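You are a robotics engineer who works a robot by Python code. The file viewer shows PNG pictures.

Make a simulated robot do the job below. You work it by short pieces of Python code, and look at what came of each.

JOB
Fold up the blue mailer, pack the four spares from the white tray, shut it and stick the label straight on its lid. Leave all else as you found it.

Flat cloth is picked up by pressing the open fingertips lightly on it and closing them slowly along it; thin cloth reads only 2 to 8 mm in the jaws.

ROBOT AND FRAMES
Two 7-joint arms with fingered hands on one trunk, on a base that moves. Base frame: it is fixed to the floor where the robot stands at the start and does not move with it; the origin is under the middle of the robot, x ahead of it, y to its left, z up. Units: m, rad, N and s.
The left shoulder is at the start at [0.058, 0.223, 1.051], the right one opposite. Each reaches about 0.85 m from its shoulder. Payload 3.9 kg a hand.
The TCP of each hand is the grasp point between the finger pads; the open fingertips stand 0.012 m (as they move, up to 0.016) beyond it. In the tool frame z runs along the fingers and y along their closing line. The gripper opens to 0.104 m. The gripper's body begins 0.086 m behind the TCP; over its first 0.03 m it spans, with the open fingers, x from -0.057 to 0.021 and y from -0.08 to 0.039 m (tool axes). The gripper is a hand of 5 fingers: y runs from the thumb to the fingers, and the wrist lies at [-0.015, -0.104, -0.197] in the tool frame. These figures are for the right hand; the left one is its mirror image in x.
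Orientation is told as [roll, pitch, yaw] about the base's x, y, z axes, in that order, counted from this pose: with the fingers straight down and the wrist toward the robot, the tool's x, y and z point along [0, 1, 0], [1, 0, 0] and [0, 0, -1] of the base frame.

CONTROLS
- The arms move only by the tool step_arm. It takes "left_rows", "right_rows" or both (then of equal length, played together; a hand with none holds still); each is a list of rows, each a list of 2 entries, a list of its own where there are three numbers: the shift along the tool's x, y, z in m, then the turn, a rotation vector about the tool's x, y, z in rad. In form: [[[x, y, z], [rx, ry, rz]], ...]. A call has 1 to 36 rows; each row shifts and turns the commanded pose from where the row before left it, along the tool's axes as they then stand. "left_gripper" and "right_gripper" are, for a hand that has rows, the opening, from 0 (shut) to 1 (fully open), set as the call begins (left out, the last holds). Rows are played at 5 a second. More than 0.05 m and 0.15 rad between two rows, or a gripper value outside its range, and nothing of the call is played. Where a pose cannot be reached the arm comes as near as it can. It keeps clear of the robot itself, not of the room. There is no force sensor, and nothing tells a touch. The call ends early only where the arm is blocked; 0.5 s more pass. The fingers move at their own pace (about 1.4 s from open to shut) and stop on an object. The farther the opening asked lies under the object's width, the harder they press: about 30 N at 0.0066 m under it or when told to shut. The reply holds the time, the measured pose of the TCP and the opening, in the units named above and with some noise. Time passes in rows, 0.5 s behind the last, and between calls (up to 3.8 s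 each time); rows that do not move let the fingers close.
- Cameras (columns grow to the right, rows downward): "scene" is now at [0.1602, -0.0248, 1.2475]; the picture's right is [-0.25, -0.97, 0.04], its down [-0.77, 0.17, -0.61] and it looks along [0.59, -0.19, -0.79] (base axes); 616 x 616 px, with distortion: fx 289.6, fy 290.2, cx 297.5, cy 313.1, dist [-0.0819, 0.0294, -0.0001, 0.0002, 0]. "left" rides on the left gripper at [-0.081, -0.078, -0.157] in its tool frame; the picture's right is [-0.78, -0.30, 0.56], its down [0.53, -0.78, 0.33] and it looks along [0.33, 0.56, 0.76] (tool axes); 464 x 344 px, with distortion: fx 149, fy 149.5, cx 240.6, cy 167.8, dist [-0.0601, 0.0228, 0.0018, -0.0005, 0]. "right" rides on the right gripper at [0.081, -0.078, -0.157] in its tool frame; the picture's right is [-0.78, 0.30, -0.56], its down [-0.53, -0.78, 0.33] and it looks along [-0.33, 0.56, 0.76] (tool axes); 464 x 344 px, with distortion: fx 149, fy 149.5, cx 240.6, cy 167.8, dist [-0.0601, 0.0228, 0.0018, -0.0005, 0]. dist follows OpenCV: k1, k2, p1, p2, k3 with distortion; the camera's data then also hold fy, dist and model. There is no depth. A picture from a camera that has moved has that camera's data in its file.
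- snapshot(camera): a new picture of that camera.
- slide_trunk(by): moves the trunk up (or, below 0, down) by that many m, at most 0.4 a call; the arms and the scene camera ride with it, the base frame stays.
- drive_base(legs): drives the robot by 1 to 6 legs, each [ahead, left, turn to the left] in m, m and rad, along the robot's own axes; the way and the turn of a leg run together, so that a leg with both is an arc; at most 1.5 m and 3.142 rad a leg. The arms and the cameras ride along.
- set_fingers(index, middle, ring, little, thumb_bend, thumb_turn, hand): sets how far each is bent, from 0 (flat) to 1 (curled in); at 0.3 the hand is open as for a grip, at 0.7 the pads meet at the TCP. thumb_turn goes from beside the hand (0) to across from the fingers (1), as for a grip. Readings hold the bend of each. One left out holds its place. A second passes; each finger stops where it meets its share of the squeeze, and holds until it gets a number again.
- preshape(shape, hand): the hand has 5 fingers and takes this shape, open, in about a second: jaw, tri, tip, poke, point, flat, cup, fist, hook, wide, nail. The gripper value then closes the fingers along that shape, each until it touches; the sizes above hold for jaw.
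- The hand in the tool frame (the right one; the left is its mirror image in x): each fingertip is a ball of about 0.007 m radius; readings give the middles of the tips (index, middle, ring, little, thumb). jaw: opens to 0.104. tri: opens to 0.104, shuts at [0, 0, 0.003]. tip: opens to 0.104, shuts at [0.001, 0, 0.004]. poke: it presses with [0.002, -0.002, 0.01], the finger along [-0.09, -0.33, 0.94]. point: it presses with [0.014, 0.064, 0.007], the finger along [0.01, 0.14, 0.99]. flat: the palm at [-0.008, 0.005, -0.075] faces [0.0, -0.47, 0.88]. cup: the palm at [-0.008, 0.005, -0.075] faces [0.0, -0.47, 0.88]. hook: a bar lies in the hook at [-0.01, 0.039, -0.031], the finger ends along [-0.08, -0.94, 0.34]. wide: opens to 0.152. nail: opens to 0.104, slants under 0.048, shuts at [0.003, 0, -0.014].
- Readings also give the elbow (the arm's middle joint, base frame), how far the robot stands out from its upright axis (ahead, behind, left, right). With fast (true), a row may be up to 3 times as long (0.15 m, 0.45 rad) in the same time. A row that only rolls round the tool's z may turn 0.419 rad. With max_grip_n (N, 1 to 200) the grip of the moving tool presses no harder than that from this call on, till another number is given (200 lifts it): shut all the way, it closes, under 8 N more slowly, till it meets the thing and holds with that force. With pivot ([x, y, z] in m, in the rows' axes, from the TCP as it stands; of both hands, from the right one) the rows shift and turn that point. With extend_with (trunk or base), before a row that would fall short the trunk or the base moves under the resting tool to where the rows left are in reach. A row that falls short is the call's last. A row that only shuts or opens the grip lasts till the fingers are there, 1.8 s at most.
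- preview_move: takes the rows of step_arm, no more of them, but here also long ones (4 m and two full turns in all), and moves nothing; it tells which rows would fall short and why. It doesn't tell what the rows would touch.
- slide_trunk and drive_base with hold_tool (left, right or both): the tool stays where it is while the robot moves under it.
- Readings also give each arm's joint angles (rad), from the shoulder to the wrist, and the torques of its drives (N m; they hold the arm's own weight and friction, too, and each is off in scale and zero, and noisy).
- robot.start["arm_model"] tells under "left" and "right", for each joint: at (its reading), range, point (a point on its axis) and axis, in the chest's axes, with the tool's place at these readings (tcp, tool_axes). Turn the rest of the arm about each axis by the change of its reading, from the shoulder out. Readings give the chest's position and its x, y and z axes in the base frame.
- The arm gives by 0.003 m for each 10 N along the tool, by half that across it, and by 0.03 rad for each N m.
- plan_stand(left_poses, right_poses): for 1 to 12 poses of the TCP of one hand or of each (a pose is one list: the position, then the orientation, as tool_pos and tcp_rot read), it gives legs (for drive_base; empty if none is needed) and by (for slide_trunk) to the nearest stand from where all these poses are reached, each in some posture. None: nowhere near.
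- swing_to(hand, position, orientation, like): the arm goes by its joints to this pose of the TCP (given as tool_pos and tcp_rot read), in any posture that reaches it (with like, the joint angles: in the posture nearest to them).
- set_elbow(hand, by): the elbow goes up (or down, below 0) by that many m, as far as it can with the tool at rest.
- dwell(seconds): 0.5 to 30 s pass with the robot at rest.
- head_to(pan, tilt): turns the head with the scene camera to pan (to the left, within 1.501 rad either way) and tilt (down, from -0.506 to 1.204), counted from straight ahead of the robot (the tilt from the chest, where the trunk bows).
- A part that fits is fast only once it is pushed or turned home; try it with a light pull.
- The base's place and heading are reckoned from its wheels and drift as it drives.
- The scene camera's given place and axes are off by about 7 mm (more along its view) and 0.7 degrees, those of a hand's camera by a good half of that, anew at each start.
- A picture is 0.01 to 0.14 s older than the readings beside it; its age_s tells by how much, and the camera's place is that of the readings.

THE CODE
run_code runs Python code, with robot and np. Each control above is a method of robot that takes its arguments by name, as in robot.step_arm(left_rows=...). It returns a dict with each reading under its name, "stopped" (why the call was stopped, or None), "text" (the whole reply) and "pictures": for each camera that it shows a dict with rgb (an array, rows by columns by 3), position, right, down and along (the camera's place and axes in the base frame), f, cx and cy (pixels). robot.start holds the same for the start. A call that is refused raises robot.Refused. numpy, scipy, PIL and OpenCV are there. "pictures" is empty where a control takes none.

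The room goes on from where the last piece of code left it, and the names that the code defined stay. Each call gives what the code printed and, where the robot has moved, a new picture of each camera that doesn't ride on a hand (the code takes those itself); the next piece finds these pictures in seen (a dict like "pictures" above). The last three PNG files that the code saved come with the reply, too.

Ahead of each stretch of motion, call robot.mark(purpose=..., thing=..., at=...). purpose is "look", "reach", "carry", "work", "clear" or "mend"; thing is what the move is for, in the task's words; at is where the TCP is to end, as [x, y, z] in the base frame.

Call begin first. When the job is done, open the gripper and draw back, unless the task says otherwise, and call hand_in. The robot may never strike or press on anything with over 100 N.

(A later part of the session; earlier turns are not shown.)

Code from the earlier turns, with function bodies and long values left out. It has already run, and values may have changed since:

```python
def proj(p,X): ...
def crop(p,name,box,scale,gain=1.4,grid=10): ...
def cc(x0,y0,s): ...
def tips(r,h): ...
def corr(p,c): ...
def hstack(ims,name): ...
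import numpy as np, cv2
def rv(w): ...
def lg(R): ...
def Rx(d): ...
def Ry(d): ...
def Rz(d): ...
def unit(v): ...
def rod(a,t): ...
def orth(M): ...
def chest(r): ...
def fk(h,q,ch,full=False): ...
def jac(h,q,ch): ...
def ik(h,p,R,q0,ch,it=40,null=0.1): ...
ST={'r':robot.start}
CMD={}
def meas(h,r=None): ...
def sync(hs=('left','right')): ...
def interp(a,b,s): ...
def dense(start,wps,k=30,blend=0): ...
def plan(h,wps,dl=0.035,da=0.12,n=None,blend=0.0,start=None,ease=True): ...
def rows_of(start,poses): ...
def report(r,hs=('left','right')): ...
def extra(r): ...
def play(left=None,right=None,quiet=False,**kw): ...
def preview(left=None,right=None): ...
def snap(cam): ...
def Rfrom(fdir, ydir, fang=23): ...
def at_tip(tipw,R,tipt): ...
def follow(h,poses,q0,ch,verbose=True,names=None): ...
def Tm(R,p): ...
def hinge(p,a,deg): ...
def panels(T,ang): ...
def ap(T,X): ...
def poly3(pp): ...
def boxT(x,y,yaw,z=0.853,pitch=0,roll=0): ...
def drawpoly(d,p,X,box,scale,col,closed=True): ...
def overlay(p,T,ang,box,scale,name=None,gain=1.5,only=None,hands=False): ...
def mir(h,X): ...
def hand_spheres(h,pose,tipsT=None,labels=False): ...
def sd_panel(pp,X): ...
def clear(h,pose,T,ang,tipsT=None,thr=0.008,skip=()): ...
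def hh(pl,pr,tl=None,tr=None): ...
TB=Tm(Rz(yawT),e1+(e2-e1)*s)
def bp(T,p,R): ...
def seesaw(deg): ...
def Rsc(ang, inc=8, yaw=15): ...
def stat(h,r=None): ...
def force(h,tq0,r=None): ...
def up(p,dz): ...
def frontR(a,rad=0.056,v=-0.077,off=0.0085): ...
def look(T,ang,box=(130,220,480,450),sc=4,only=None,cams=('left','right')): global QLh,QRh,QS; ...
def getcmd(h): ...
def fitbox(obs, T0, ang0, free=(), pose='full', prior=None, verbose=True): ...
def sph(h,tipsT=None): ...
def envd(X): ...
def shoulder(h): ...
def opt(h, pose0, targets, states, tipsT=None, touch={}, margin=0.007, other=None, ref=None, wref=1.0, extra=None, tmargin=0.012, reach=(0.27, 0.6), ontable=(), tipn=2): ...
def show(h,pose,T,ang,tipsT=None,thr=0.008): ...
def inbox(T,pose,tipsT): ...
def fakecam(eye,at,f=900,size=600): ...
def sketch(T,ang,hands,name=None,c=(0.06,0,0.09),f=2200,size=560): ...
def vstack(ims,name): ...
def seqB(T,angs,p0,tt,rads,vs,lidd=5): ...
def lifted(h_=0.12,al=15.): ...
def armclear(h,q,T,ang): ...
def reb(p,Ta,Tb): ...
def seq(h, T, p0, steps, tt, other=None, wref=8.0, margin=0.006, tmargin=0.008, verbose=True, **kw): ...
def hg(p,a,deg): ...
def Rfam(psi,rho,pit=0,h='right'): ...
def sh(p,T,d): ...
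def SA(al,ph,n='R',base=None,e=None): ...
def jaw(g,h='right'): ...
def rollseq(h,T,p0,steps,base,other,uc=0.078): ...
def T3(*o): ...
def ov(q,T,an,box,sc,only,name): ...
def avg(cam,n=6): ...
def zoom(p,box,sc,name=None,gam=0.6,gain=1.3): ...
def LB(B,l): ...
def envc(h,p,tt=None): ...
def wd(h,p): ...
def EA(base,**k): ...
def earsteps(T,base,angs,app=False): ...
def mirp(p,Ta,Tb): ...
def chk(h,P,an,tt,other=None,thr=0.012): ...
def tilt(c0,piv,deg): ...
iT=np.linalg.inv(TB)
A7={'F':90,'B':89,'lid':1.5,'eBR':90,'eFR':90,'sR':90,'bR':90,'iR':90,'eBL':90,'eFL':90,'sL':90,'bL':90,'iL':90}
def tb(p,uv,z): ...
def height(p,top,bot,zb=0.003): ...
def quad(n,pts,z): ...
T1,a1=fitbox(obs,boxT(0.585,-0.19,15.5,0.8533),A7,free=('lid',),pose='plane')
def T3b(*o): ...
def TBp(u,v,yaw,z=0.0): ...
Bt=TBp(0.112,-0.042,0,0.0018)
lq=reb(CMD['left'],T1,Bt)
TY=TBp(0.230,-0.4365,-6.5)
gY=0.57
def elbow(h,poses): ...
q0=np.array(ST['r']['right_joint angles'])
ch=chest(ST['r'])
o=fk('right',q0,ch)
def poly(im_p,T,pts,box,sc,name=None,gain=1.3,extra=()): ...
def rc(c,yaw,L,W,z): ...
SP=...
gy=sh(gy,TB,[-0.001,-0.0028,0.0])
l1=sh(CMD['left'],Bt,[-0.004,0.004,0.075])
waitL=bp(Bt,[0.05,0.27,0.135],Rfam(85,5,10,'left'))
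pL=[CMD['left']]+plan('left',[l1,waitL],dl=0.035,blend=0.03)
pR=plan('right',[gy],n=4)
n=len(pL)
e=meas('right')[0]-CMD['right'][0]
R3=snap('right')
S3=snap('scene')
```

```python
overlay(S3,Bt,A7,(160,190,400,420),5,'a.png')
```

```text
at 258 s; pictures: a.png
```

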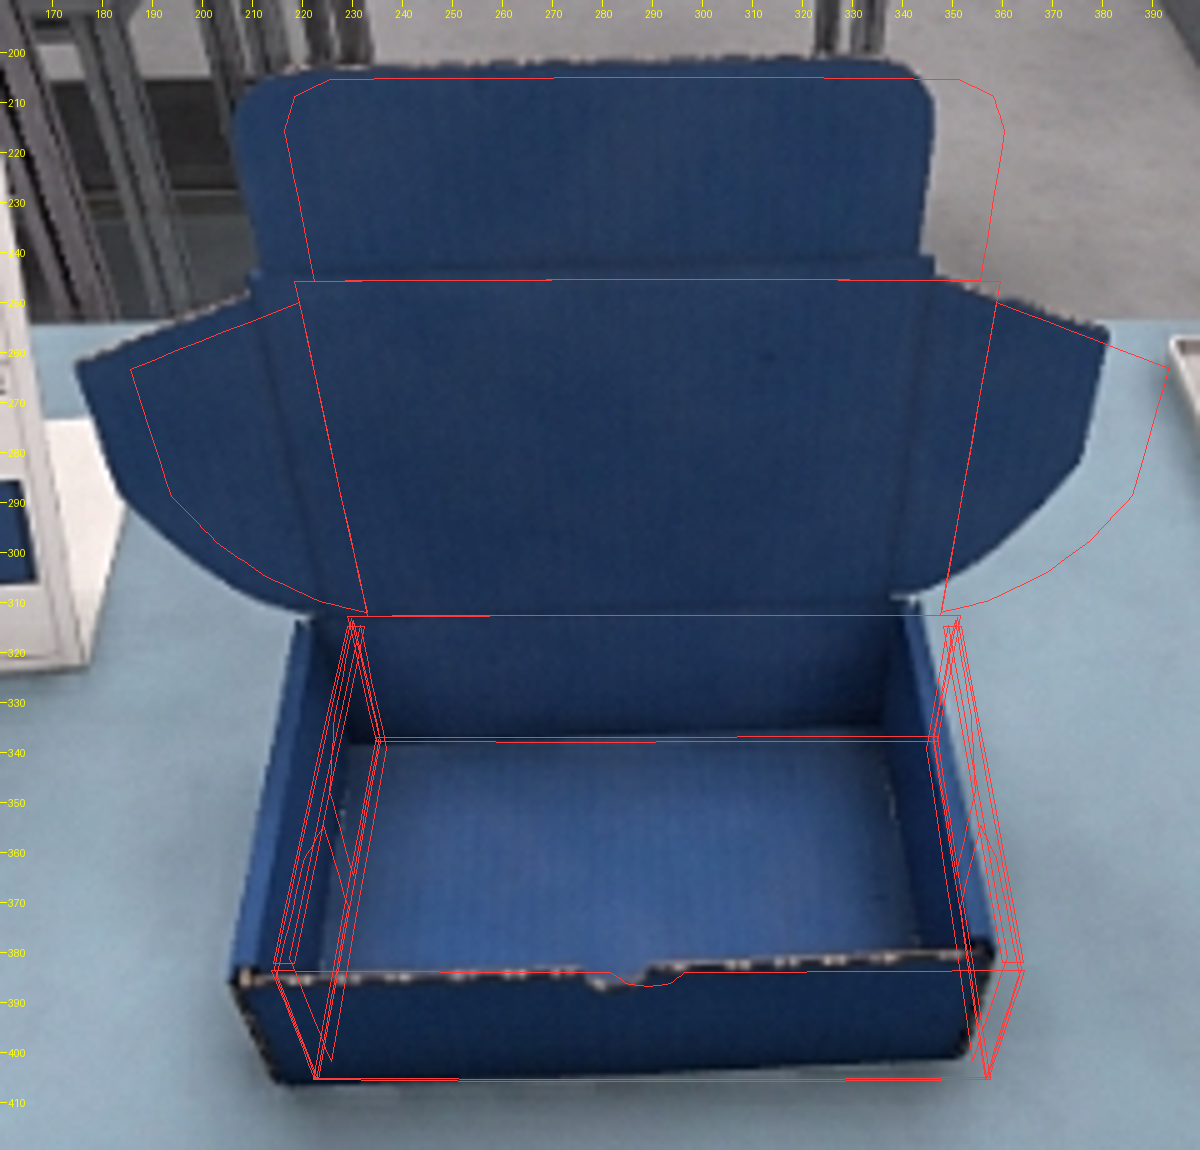

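```python
s5=cc(160,190,5)
obs=[(S3,'F',(0,0.1215),s5(279,1083)),(S3,'F',(0,-0.1215),s5(957,1058)),(S3,'F',(-0.0735,0.1215),s5(240,980)),(S3,'F',(-0.0735,-0.1215),s5(985,955)),(S3,'dR',(0.356,-0.1765),s5(1109,328)),(S3,'dL',(0.356,0.1765),s5(75,364)),(S3,'lid',(0.39,-0.1135),s5(934,256)),(S3,'lid',(0.39,0.1135),s5(250,271)),(S3,'B',(0.236,-0.1215),s5(914,602)),(S3,'B',(0.236,0.1215),s5(301,620))]
BT,A7=fitbox(obs,Bt,A7,free=('lid','B'),pose='plane');iB=np.linalg.inv(BT)
print(np.round(ap(iT,BT[:3,3]),3))
ttn=np.array(ST['r']['right_fingertips'])
def carry(g0,place,hi=0.115,pre=0.02,extra=()):
    u1=up(g0,0.05)
    top=(ap(BT,[*ap(iB,place[0])[:2],hi]),place[1])
    m=interp(u1,top,0.35);m=(np.array([m[0][0],m[0][1],BT[2,3]+hi]),m[1])
    return plan('right',[u1,*(extra or [m]),top,up(place,pre)],dl=0.04,blend=0.04,start=g0)+plan('right',[place],dl=0.011,start=up(place,pre))
plY=bp(BT,[0.089,0.040,0.0035+0.0078],Rfam(92,0,0,'right'))
pc=carry(CMD['right'],plY,extra=[bp(BT,[0.075,-0.22,0.115],Rfam(86,0,0,'right'))])
chk('right',pc,A7,ttn,(CMD['left'],jaw(0.45,'left')))
preview(right=pc);
```

```text
pos [ 0.5812 -0.1981  0.8533] rpy [ 0.   0.  10.2] {'lid': np.float64(-1.5), 'B': np.float64(88.4)} res [ 0.7  0.5 -0.3  0.3 -0.8 -0.2  0.3 -0.7 -0.8  2.1  1.2  0.2  0.6 -0.7 -1.1 -0.3 -0.1 -0.1  0.3  0.1]
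[ 0.114 -0.031  0.002]
[ 0.115 -0.418  0.033] [ 0.  0. 81.] 0.553  env -0.005 ('f2', 'f0', 591)
[ 0.111 -0.398  0.064] [ 0.  0. 82.] 0.537  env 0.026 ('f2', 'f0', 567)
[ 0.104 -0.363  0.077] [ 0.  0. 82.] 0.515  env 0.039 ('f2', 'f0', 530)
[ 0.097 -0.326  0.086] [ 0.  0. 83.] 0.493  env 0.049 ('f2', 'f0', 493)
[ 0.089 -0.29   0.096] [ 0.  0. 84.] 0.474  env 0.06 ('f1', 'f0', 456)
[ 0.082 -0.253  0.106] [ 0.  0. 85.] 0.457  env 0.07 ('f1', 'f0', 418)
[ 0.077 -0.216  0.113] [ 0.  0. 86.] 0.445  env 0.088 ('f0', 'f0', 380)
[ 0.077 -0.178  0.115] [ 0.  0. 87.] 0.44  env 0.105 ('f0', 'f0', 342)
[ 0.079 -0.139  0.115] [ 0.  0. 88.] 0.441  env 0.105 ('f0', 'f0', 304)
[ 0.081 -0.101  0.115] [ 0.  0. 89.] 0.445  env 0.105 ('f2', 'f2', 266)
[ 0.083 -0.063  0.115] [ 0.  0. 90.] 0.452  env 0.105 ('f2', 'f2', 227)
[ 0.086 -0.024  0.115] [ 0.  0. 91.] 0.462  env 0.105 ('f2', 'f2', 189)
[0.088 0.014 0.113] [ 0.  0. 91.] 0.475  env 0.104 ('f2', 'f2', 151)
[0.089 0.039 0.087] [ 0.  0. 92.] 0.485 tuck:wrist 10 env 0.077 ('f2', 'f1', 131)
[0.089 0.04  0.049] [ 0.  0. 92.] 0.487 lid:wrist 9 tuck:wrist 7 env 0.039 ('f2', 'f2', 138)
[0.089 0.04  0.031] [ 0.  0. 92.] 0.488 lid:wrist 6 tuck:wrist 6 env 0.022 ('f1', 'p0', 144)
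[0.089 0.04  0.021] [ 0.  0. 92.] 0.49 base:f0 10 lid:wrist 6 tuck:wrist 7 table:f0 12 env 0.012 ('f2', 'palm', 147)
[0.089 0.04  0.011] [ 0.  0. 92.] 0.491 base:f0 -0 lid:wrist 5 tuck:wrist 10 table:f0 2 env 0.002 ('f2', 'palm', 149)
every row is in reach
right fingertips at the last pose, as now bent (base frame): [[0.65, -0.115, 0.86], [0.666, -0.112, 0.86], [0.683, -0.11, 0.864], [0.698, -0.109, 0.876], [0.667, -0.174, 0.862]]
at 258 s; pictures: scene
```

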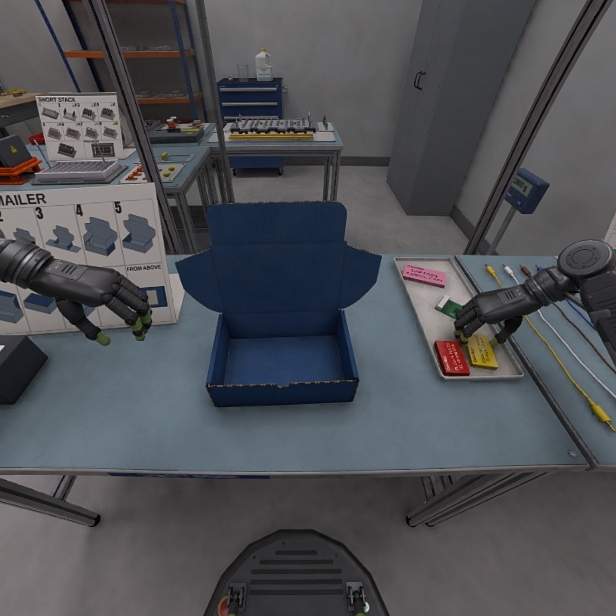

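```python
plY=bp(BT,[0.083,0.040,0.0118],Rfam(90,0,0,'right'))
pc=carry(CMD['right'],plY,extra=[bp(BT,[0.072,-0.22,0.115],Rfam(85,0,0,'right'))])
robot.mark(purpose='carry',thing='yellow spare into the blue mailer',at=[float(x) for x in plY[0]])
play(right=pc)
stat('right');print(inbox(BT,meas('right'),np.array(ST['r']['right_fingertips'])))
look(BT,A7,box=(160,230,540,420),sc=4)
```

```text
right pos [ 0.6568 -0.1456  0.8648] err mm [ 0.9 -1.6 -0.3] rot err [-0.001 -0.002 -0.003] w 0.0443 q [1.023, 0.204, -0.925, 1.539, 1.253, -1.415, -0.571]
right err [ 0.9 -1.6 -0.3] tips z [0.8534 0.8536 0.858  0.8703 0.8554] bend [0.53, 0.53, 0.54, 0.58, 0.55, 1.0] tq [15.9, -1.47, 5.56, 4.06, 0.48, 0.57, -0.04]
[[0.0786 0.0682 0.0071]
 [0.0951 0.0674 0.0073]
 [0.1116 0.0668 0.0117]
 [0.1259 0.0638 0.024 ]
 [0.0838 0.006  0.0091]]
at 262 s; pictures: scene, a.png, b.png
```

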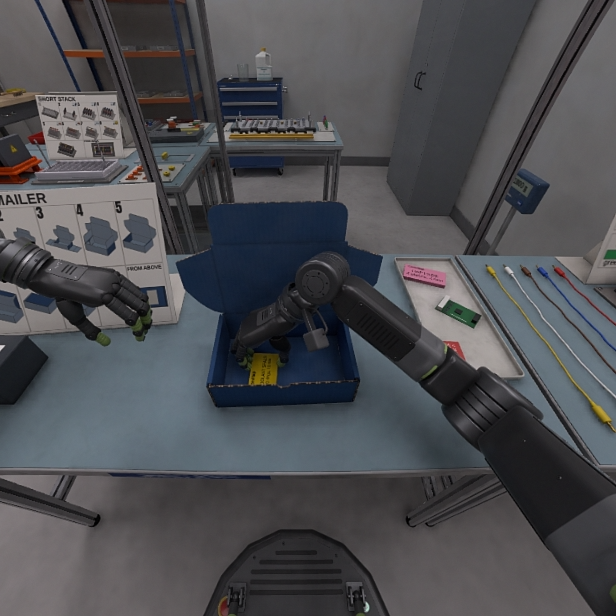

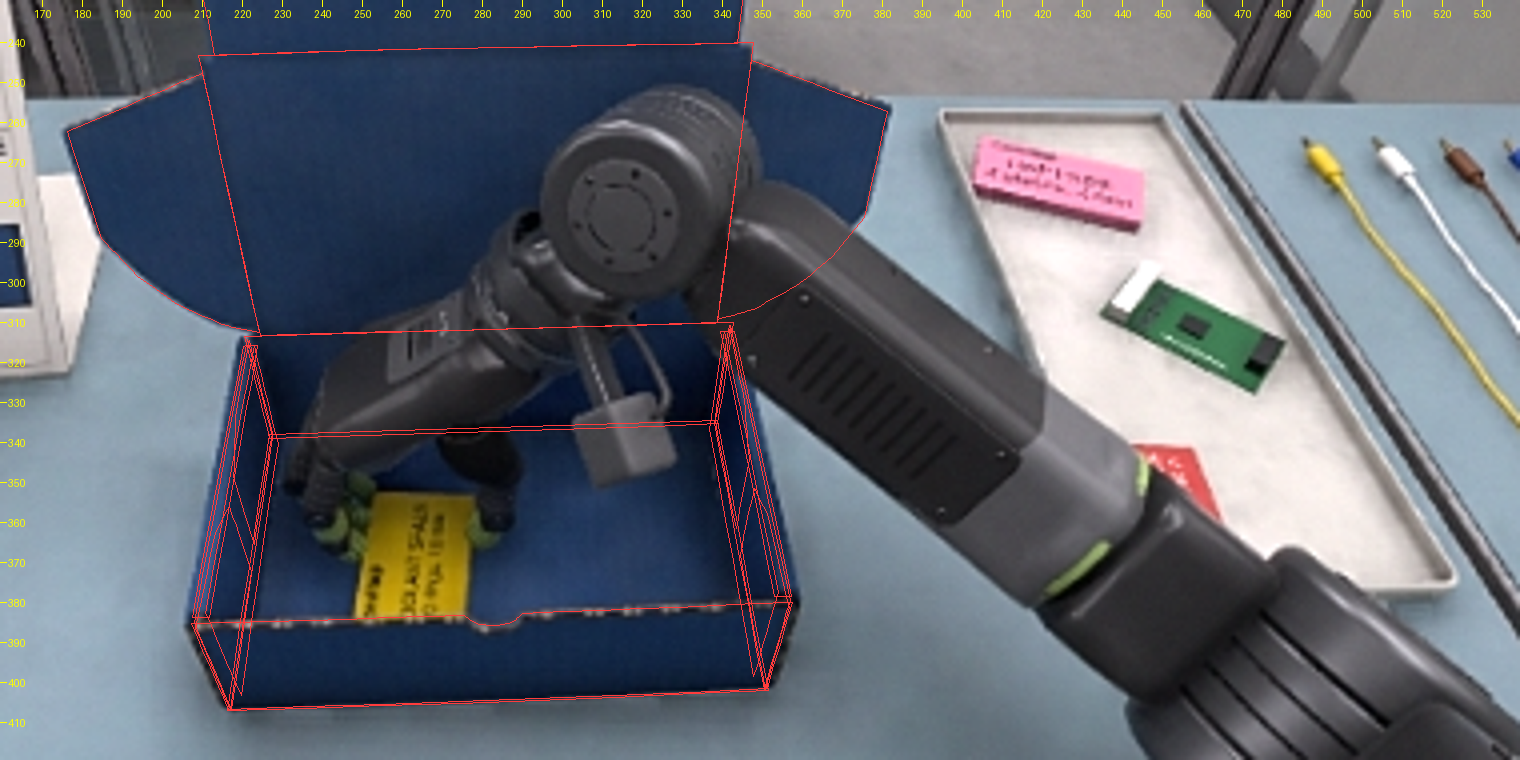

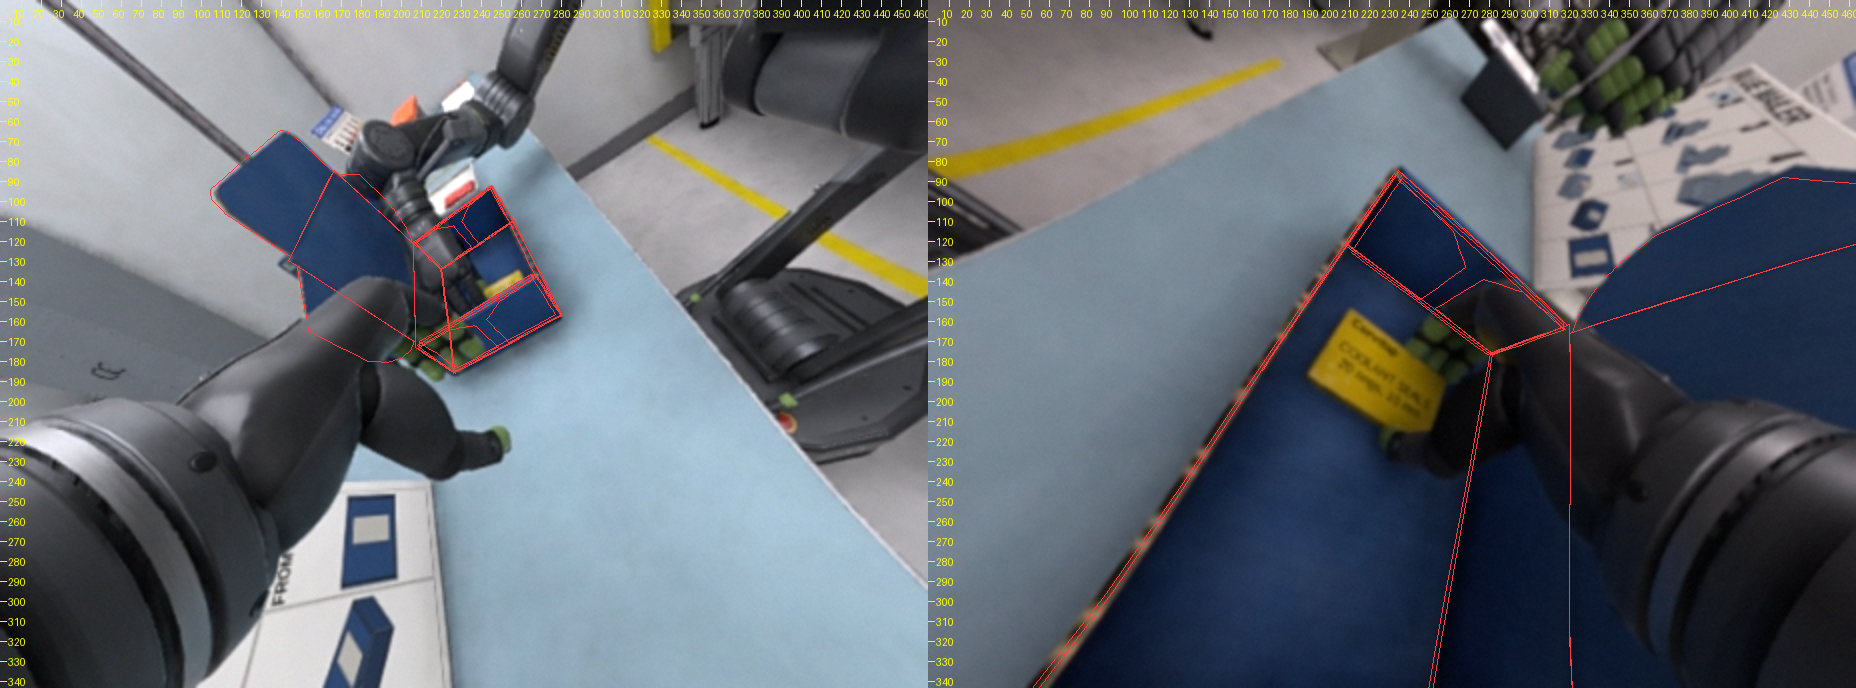

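```python
TR=TBp(0.206,-0.370,-3.6);gR=0.60;ttg=jaw(gR)
gr0=bp(TR,*at_tip([0.012,0.0235+0.0085,0.0205],Rfam(90,0,0,'right'),ttg[1]));print(inbox(TB,gr0,ttg))
def back(place,g1,hi=0.105,pre=0.02,mid=None):
    top=(ap(BT,[*ap(iB,place[0])[:2],hi]),place[1])
    return [place]+plan('right',[top,*mid,up(g1,pre+0.035),up(g1,pre)],dl=0.042,blend=0.04,start=place)
pb=back(CMD['right'],gr0,pre=0.014,mid=[bp(BT,[0.075,-0.19,0.11],Rfam(87,0,0,'right'))])
chk('right',pb,A7,ttg)
robot.mark(purpose='reach',thing='red spare in the white tray',at=[float(x) for x in gr0[0]])
play(right=pb,right_gripper=gR)
stat('right');print(inbox(TB,meas('right'),np.array(ST['r']['right_fingertips'])))
R3=avg('right',2);S3=snap('scene')
SP=[rc((0.206,-0.370),-3.6,0.079,0.047,0.0168),rc((0.3586,-0.4144),0,0.395,0.166,0.0125)]
poly(R3,TB,SP,(170,110,320,260),7,'a.png',extra=tips(ST['r'],'right'))
zoom(S3,(200,240,540,420),4,'b.png',gam=0.9,gain=1.2)
```

```text
[[ 0.203  -0.3377  0.0211]
 [ 0.22   -0.3388  0.0205]
 [ 0.2366 -0.3389  0.0245]
 [ 0.2515 -0.3408  0.0379]
 [ 0.2042 -0.4148  0.0221]]
[0.083 0.04  0.012] [ 0.  0. 90.] 0.482 base:f1 1 table:f1 3 env 0.003 
[0.083 0.04  0.035] [ 0.  0. 90.] 0.479  env 0.025 
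[0.083 0.039 0.076] [ 0.  0. 90.] 0.476  env 0.067 
[0.082 0.012 0.104] [ 0.  0. 90.] 0.466  env 0.095 
[ 0.081 -0.029  0.107] [ 0.  0. 89.] 0.453  env 0.097 
[ 0.079 -0.07   0.107] [ 0.  0. 89.] 0.444  env 0.098 
[ 0.078 -0.112  0.108] [ 0.  0. 88.] 0.439  env 0.099 
[ 0.076 -0.153  0.109] [ 0.  0. 87.] 0.437  env 0.1 
[ 0.076 -0.195  0.107] [ 0.  0. 87.] 0.44  env 0.091 
[ 0.076 -0.236  0.099] [ 0.  0. 86.] 0.448  env 0.066 
[ 0.077 -0.276  0.089] [ 0.  0. 85.] 0.459  env 0.054 
[ 0.077 -0.316  0.079] [ 0.  0. 85.] 0.474  env 0.044 
[ 0.078 -0.349  0.055] [ 0.  0. 84.] 0.489  env 0.018 
[ 0.078 -0.349  0.037] [ 0.  0. 84.] 0.49  env -0.001 
right pos [ 0.7218 -0.5305  0.8897] err mm [ 1.9 -2.8 -0.3] rot err [-0.001  0.002  0.004] w 0.0621 q [0.836, 0.927, -0.475, 1.491, 1.682, -1.667, -1.154]
right err [ 1.9 -2.8 -0.3] tips z [0.8788 0.8785 0.8826 0.8946 0.8799] bend [0.46, 0.46, 0.46, 0.46, 0.47, 1.0] tq [12.88, 6.84, 5.52, 3.01, 0.58, 0.34, 0.02]
[[ 0.2049 -0.3403  0.0343]
 [ 0.2211 -0.3418  0.034 ]
 [ 0.2376 -0.3417  0.0381]
 [ 0.2538 -0.3411  0.0501]
 [ 0.2051 -0.4196  0.0354]]
at 267 s; pictures: scene, a.png, b.png
```

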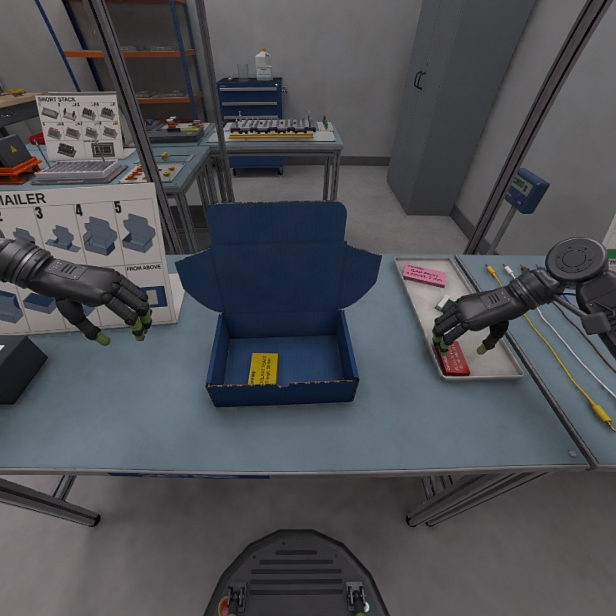

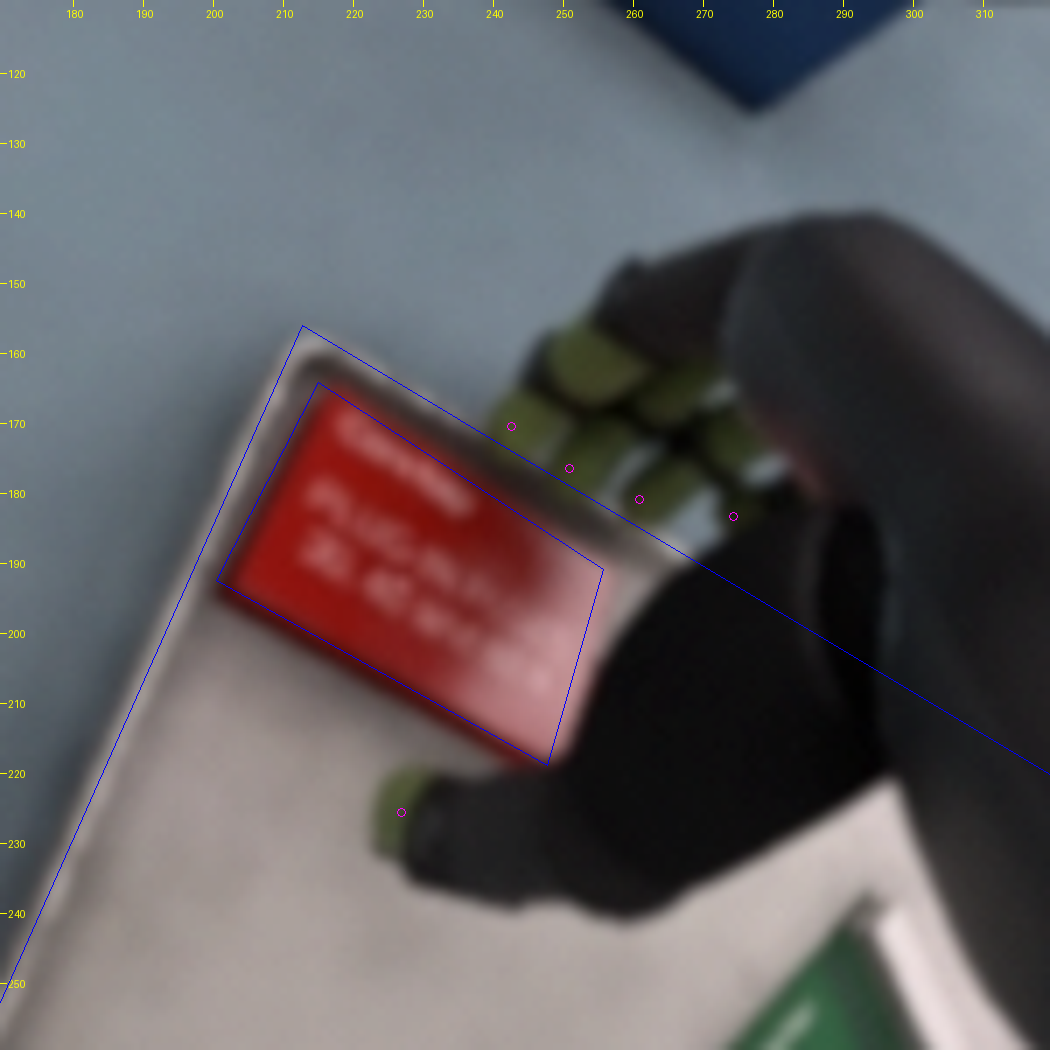

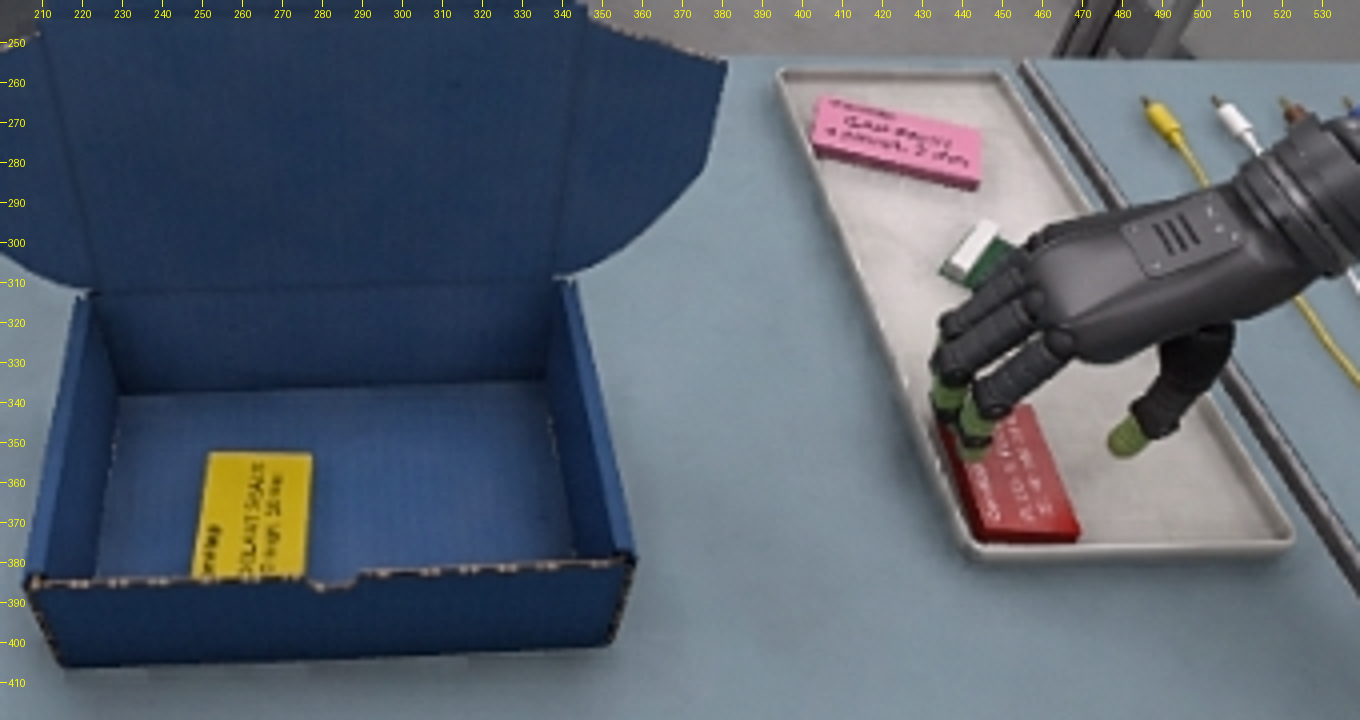

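```python
s1=sh(gr0,TB,[0,0.0035,0.0035]);s2=sh(gr0,TB,[0,0.0025,-0.0002]);s3_=sh(gr0,TB,[0.001,-0.005,-0.0015]);s4=sh(gr0,TB,[0.003,-0.012,-0.0075]);s5_=sh(gr0,TB,[0.003,-0.013,-0.009])
play(right=[s1,s2,s3_,s4,s5_])
stat('right');print(inbox(TB,meas('right'),np.array(ST['r']['right_fingertips'])))
e=meas('right')[0]-CMD['right'][0]
if e[2]<0.003:
    play(right=[s5_]*4,right_gripper=0.0)
    stat('right');print(inbox(TB,meas('right'),np.array(ST['r']['right_fingertips'])))
R3=snap('right');S3=snap('scene')
poly(R3,TB,SP,(170,110,320,260),7,'a.png',extra=tips(ST['r'],'right'))
zoom(S3,(420,285,530,390),9,'b.png',gam=0.9,gain=1.2)
```

```text
right pos [ 0.7255 -0.5398  0.8676] err mm [0.9 0.4 0.6] rot err [-0.003  0.002  0.004] w 0.0622 q [0.803, 0.923, -0.478, 1.443, 1.667, -1.644, -1.22]
right err [0.9 0.4 0.6] tips z [0.8566 0.8564 0.8604 0.8724 0.8579] bend [0.46, 0.46, 0.46, 0.46, 0.47, 1.0] tq [12.7, 6.94, 5.57, 3.09, 0.61, 0.3, 0.03]
[[ 0.2073 -0.35    0.0121]
 [ 0.2235 -0.3515  0.0119]
 [ 0.24   -0.3515  0.0159]
 [ 0.2562 -0.3508  0.0279]
 [ 0.2075 -0.4293  0.0134]]
right pos [ 0.7254 -0.5396  0.8676] err mm [0.8 0.6 0.6] rot err [-0.003  0.002  0.004] w 0.0412 q [0.803, 0.923, -0.478, 1.443, 1.667, -1.644, -1.22]
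right err [0.8 0.6 0.6] tips z [0.8571 0.8559 0.8606 0.8727 0.8581] bend [0.54, 0.54, 0.55, 0.59, 0.55, 1.0] tq [13.33, 7.41, 5.81, 2.81, 0.66, 0.17, -0.02]
[[ 0.2059 -0.3607  0.0126]
 [ 0.223  -0.3612  0.0114]
 [ 0.24   -0.3636  0.0161]
 [ 0.2548 -0.3676  0.0282]
 [ 0.2075 -0.4186  0.0136]]
at 271 s; pictures: scene, a.png, b.png
```

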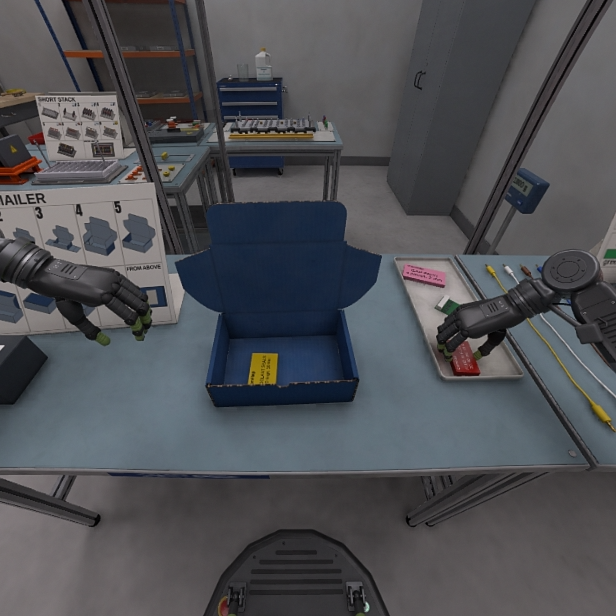

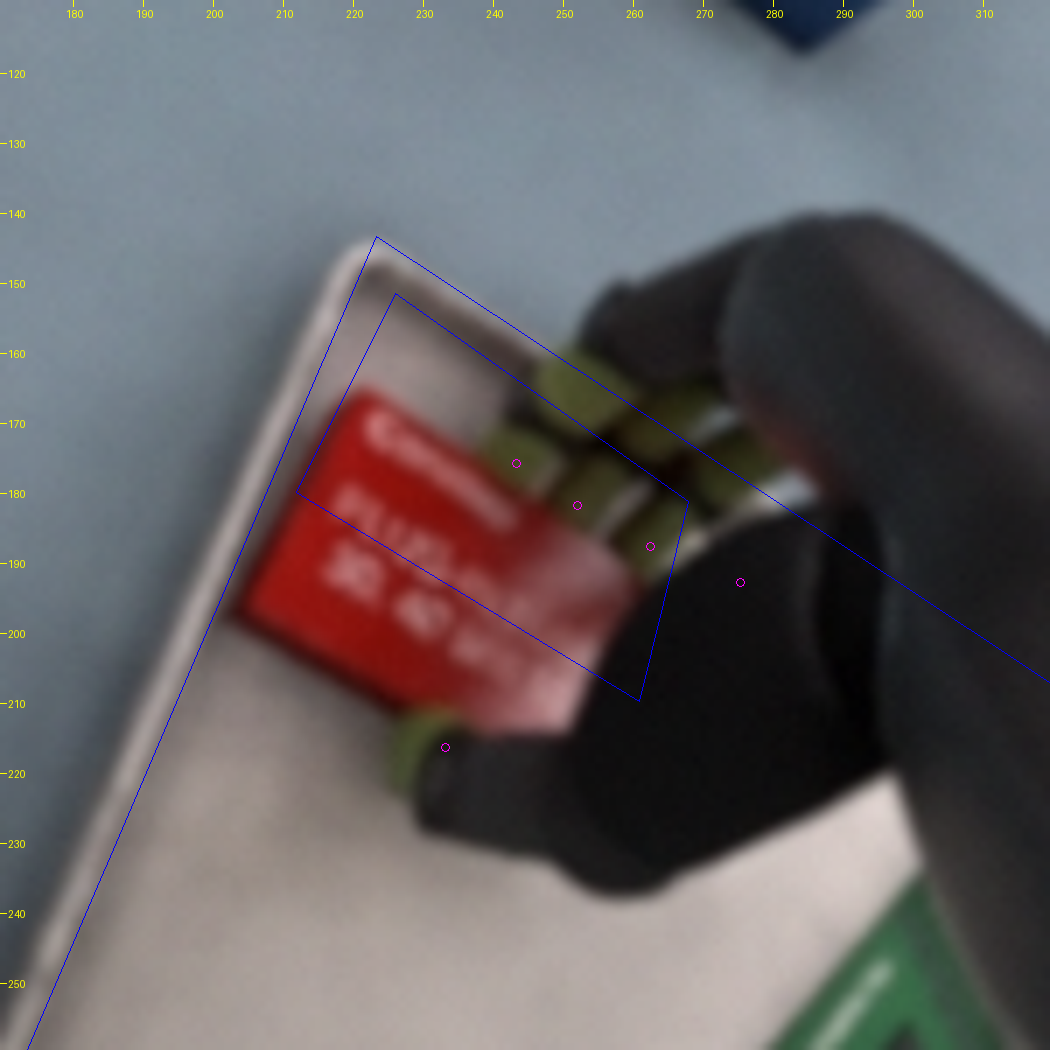

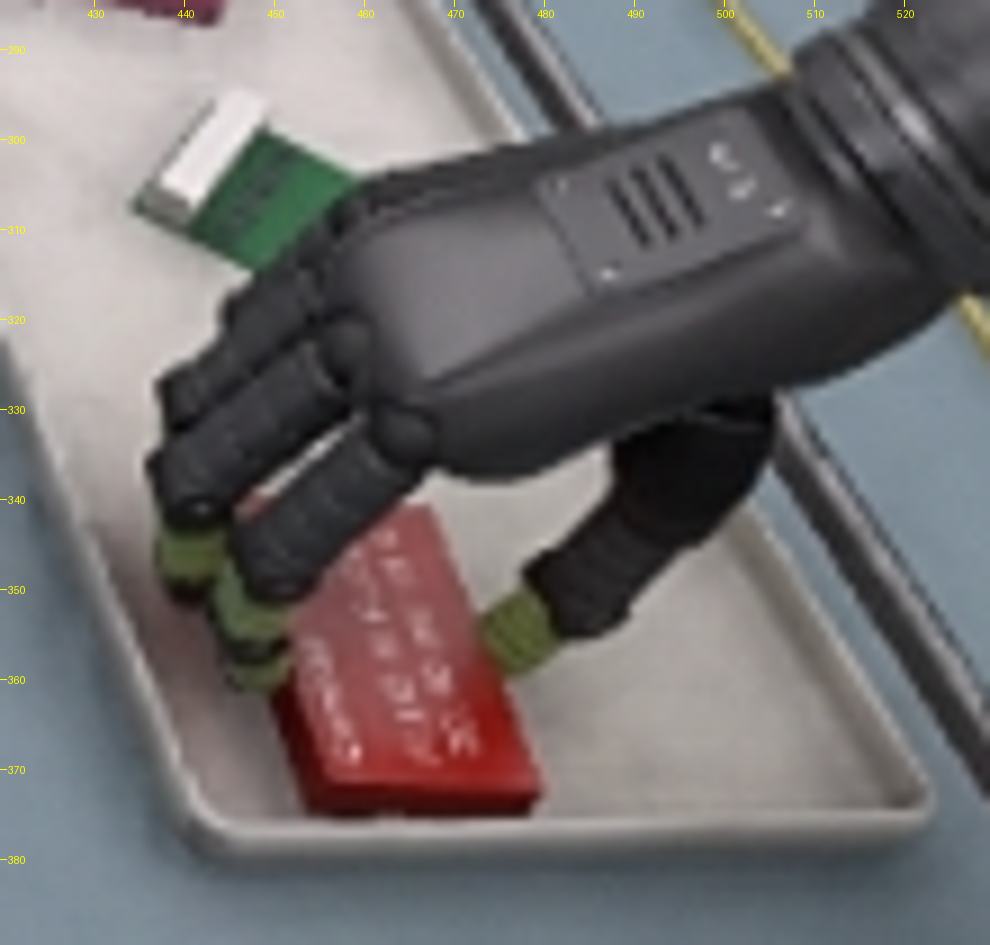

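```python
look(BT,A7)
place=bp(BT,[0.064,0.038,0.0245],Rfam(87,0,0,'right'))
P=carry(CMD['right'],place,extra=[bp(BT,[0.072,-0.22,0.115],Rfam(85,0,0,'right'))])
tt=jaw(0.42,'right')
chk('right',P,A7,tt,other=(CMD['left'],jaw(0.45,'left')))
print(preview(right=P))
```

```text
[ 0.081 -0.362  0.035] [ 0.  0. 84.] 0.498  env -0.002 ('f1', 'f0', 534)
[ 0.079 -0.343  0.067] [ 0.  0. 84.] 0.486  env 0.03 ('f0', 'f0', 511)
[ 0.077 -0.308  0.083] [ 0.  0. 84.] 0.469  env 0.048 ('f0', 'f0', 474)
[ 0.075 -0.271  0.097] [ 0.  0. 85.] 0.455  env 0.061 ('f0', 'f0', 436)
[ 0.073 -0.234  0.108] [ 0.  0. 85.] 0.443  env 0.078 ('f0', 'f0', 398)
[ 0.071 -0.196  0.114] [ 0.  0. 85.] 0.434  env 0.102 ('f0', 'f0', 360)
[ 0.07  -0.157  0.115] [ 0.  0. 85.] 0.428  env 0.106 ('f0', 'f0', 321)
[ 0.069 -0.118  0.115] [ 0.  0. 86.] 0.426  env 0.106 ('f0', 'f0', 282)
[ 0.068 -0.08   0.115] [ 0.  0. 86.] 0.428  env 0.106 ('f0', 'f0', 244)
[ 0.066 -0.041  0.115] [ 0.  0. 86.] 0.433  env 0.106 ('f0', 'f0', 205)
[ 0.065 -0.002  0.115] [ 0.  0. 87.] 0.441  env 0.106 ('f0', 'f0', 166)
[0.064 0.032 0.1  ] [ 0.  0. 87.] 0.451  env 0.091 ('f0', 'f0', 135)
[0.064 0.038 0.062] [ 0.  0. 87.] 0.453  env 0.053 ('f0', 'f0', 135)
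[0.064 0.038 0.044] [ 0.  0. 87.] 0.454  env 0.035 ('f0', 'f0', 140)
[0.064 0.038 0.034] [ 0.  0. 87.] 0.455  env 0.025 ('f0', 'p0', 144)
[0.064 0.038 0.024] [ 0.  0. 87.] 0.457  env 0.015 ('f0', 'p0', 147)
every row is in reach
right fingertips at the last pose, as now bent (base frame): [[0.629, -0.122, 0.874], [0.646, -0.12, 0.874], [0.662, -0.119, 0.878], [0.678, -0.12, 0.89], [0.641, -0.179, 0.875]]
{'stopped': None, 'text': 'every row is in reach\nright fingertips at the last pose, as now bent (base frame): [[0.629, -0.122, 0.874], [0.646, -0.12, 0.874], [0.662, -0.119, 0.878], [0.678, -0.12, 0.89], [0.641, -0.179, 0.875]]', 'every row is in reach': '', 'right fingertips at the last pose, as now bent (base frame)': [[0.629, -0.122, 0.874], [0.646, -0.12, 0.874], [0.662, -0.119, 0.878], [0.678, -0.12, 0.89], [0.641, -0.179, 0.875]], 'pictures': {}}
at 271 s; pictures: scene, a.png, b.png
```

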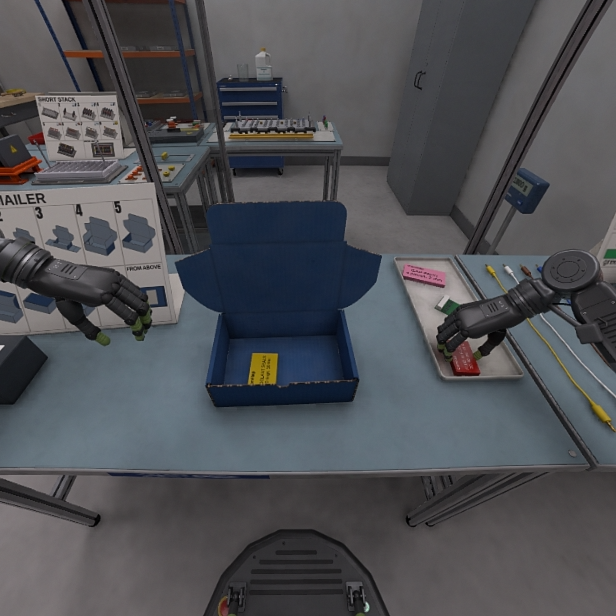

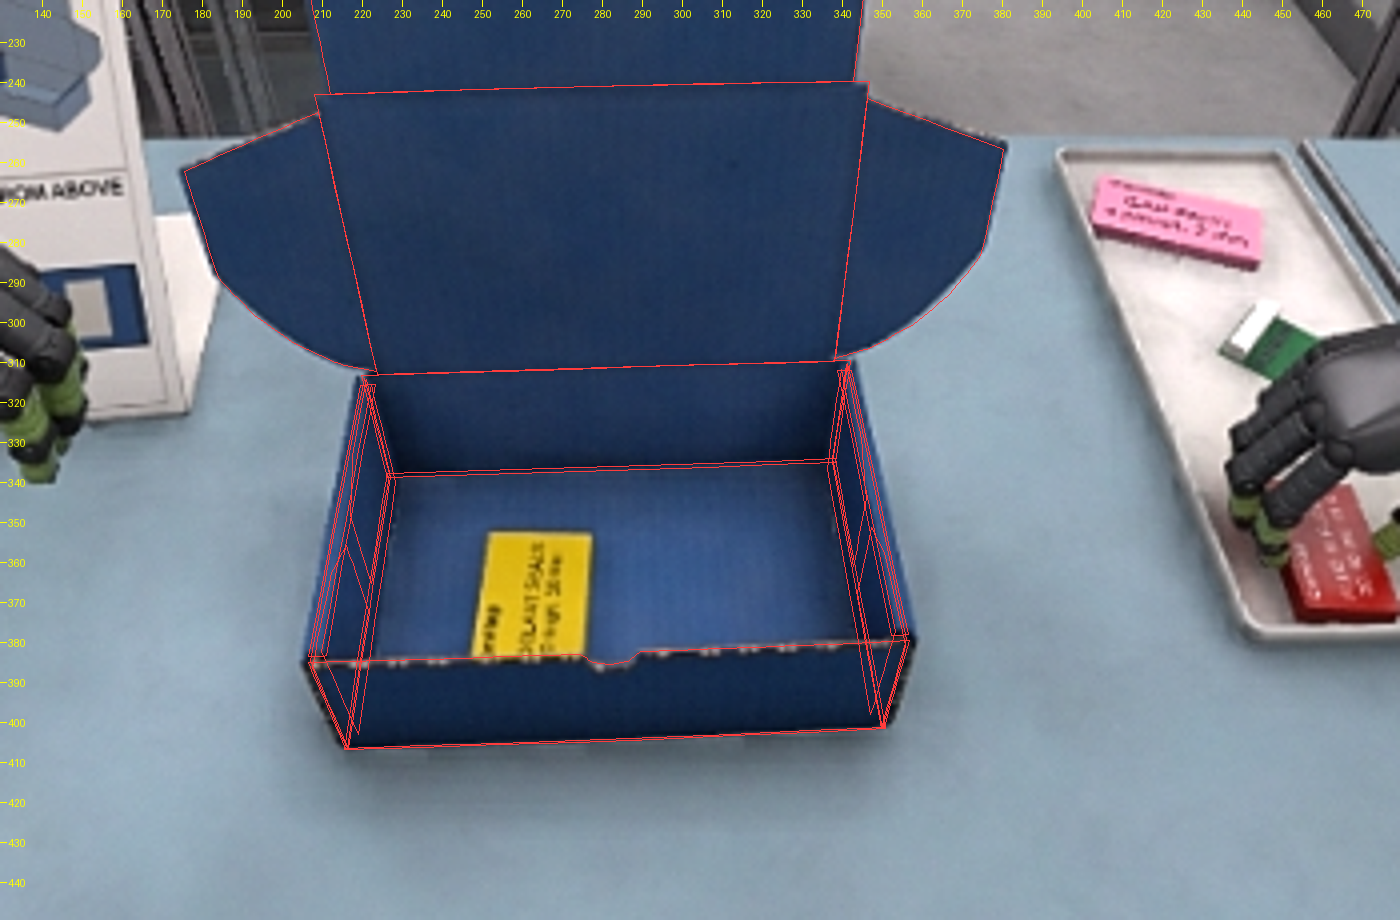

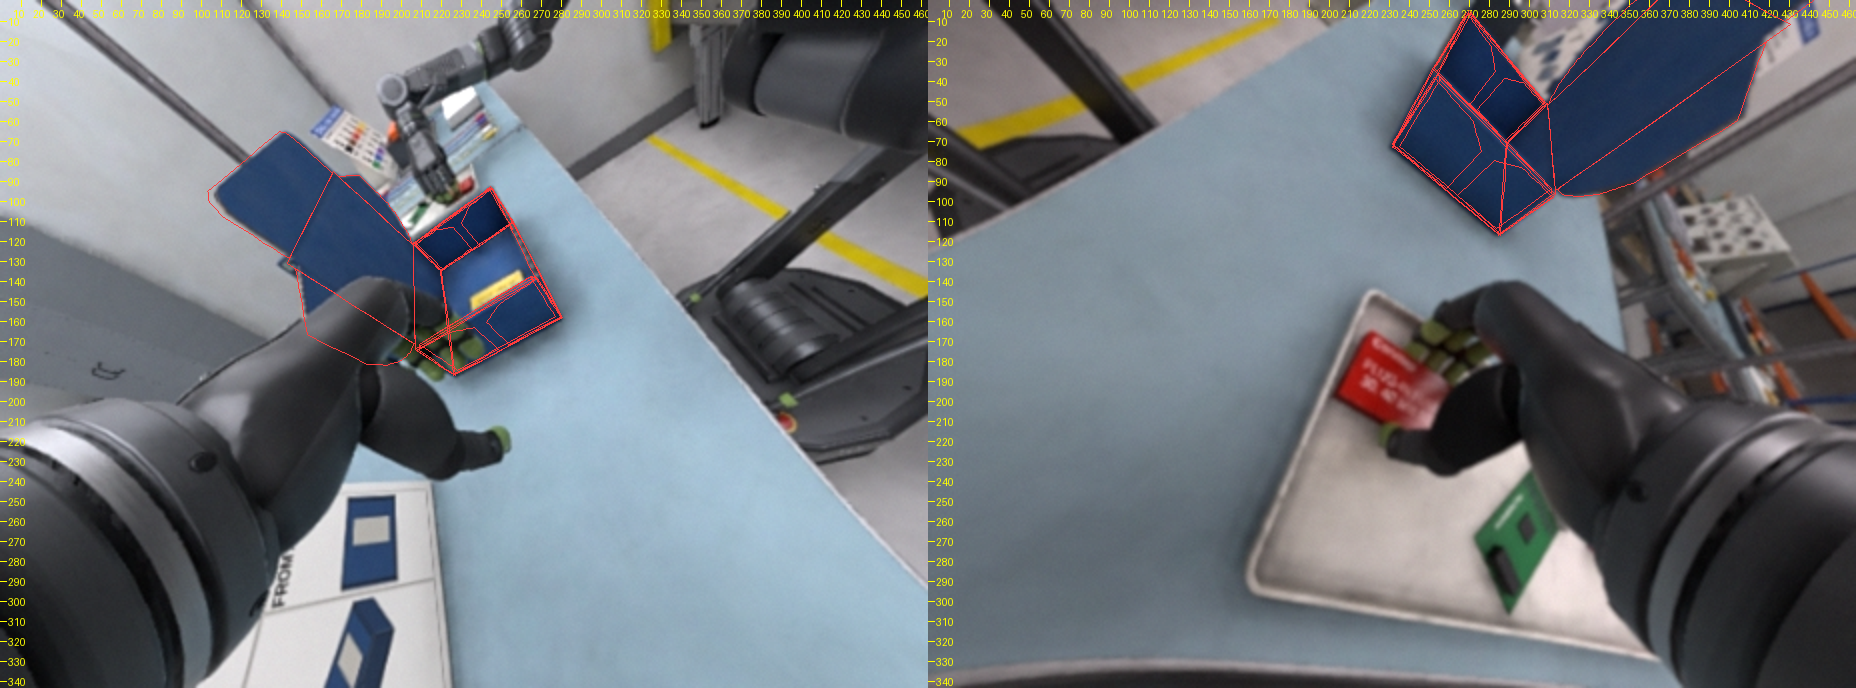

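```python
robot.mark(purpose='carry',thing='red spare',at=[float(x) for x in place[0]])
r=play(right=P)
stat('right')
look(BT,A7)
```

```text
right pos [ 0.6372 -0.1495  0.878 ] err mm [-0.3 -0.2  0.2] rot err [ 0.002  0.003 -0.001] w 0.0403 q [1.012, 0.232, -0.923, 1.656, 1.227, -1.429, -0.438]
right err [-0.3 -0.2  0.2] tips z [0.8667 0.8664 0.8711 0.8832 0.8676] bend [0.54, 0.54, 0.55, 0.59, 0.55, 1.0] tq [15.96, -1.05, 5.56, 3.72, 0.31, 0.62, -0.02]
at 275 s; pictures: scene, a.png, b.png
```

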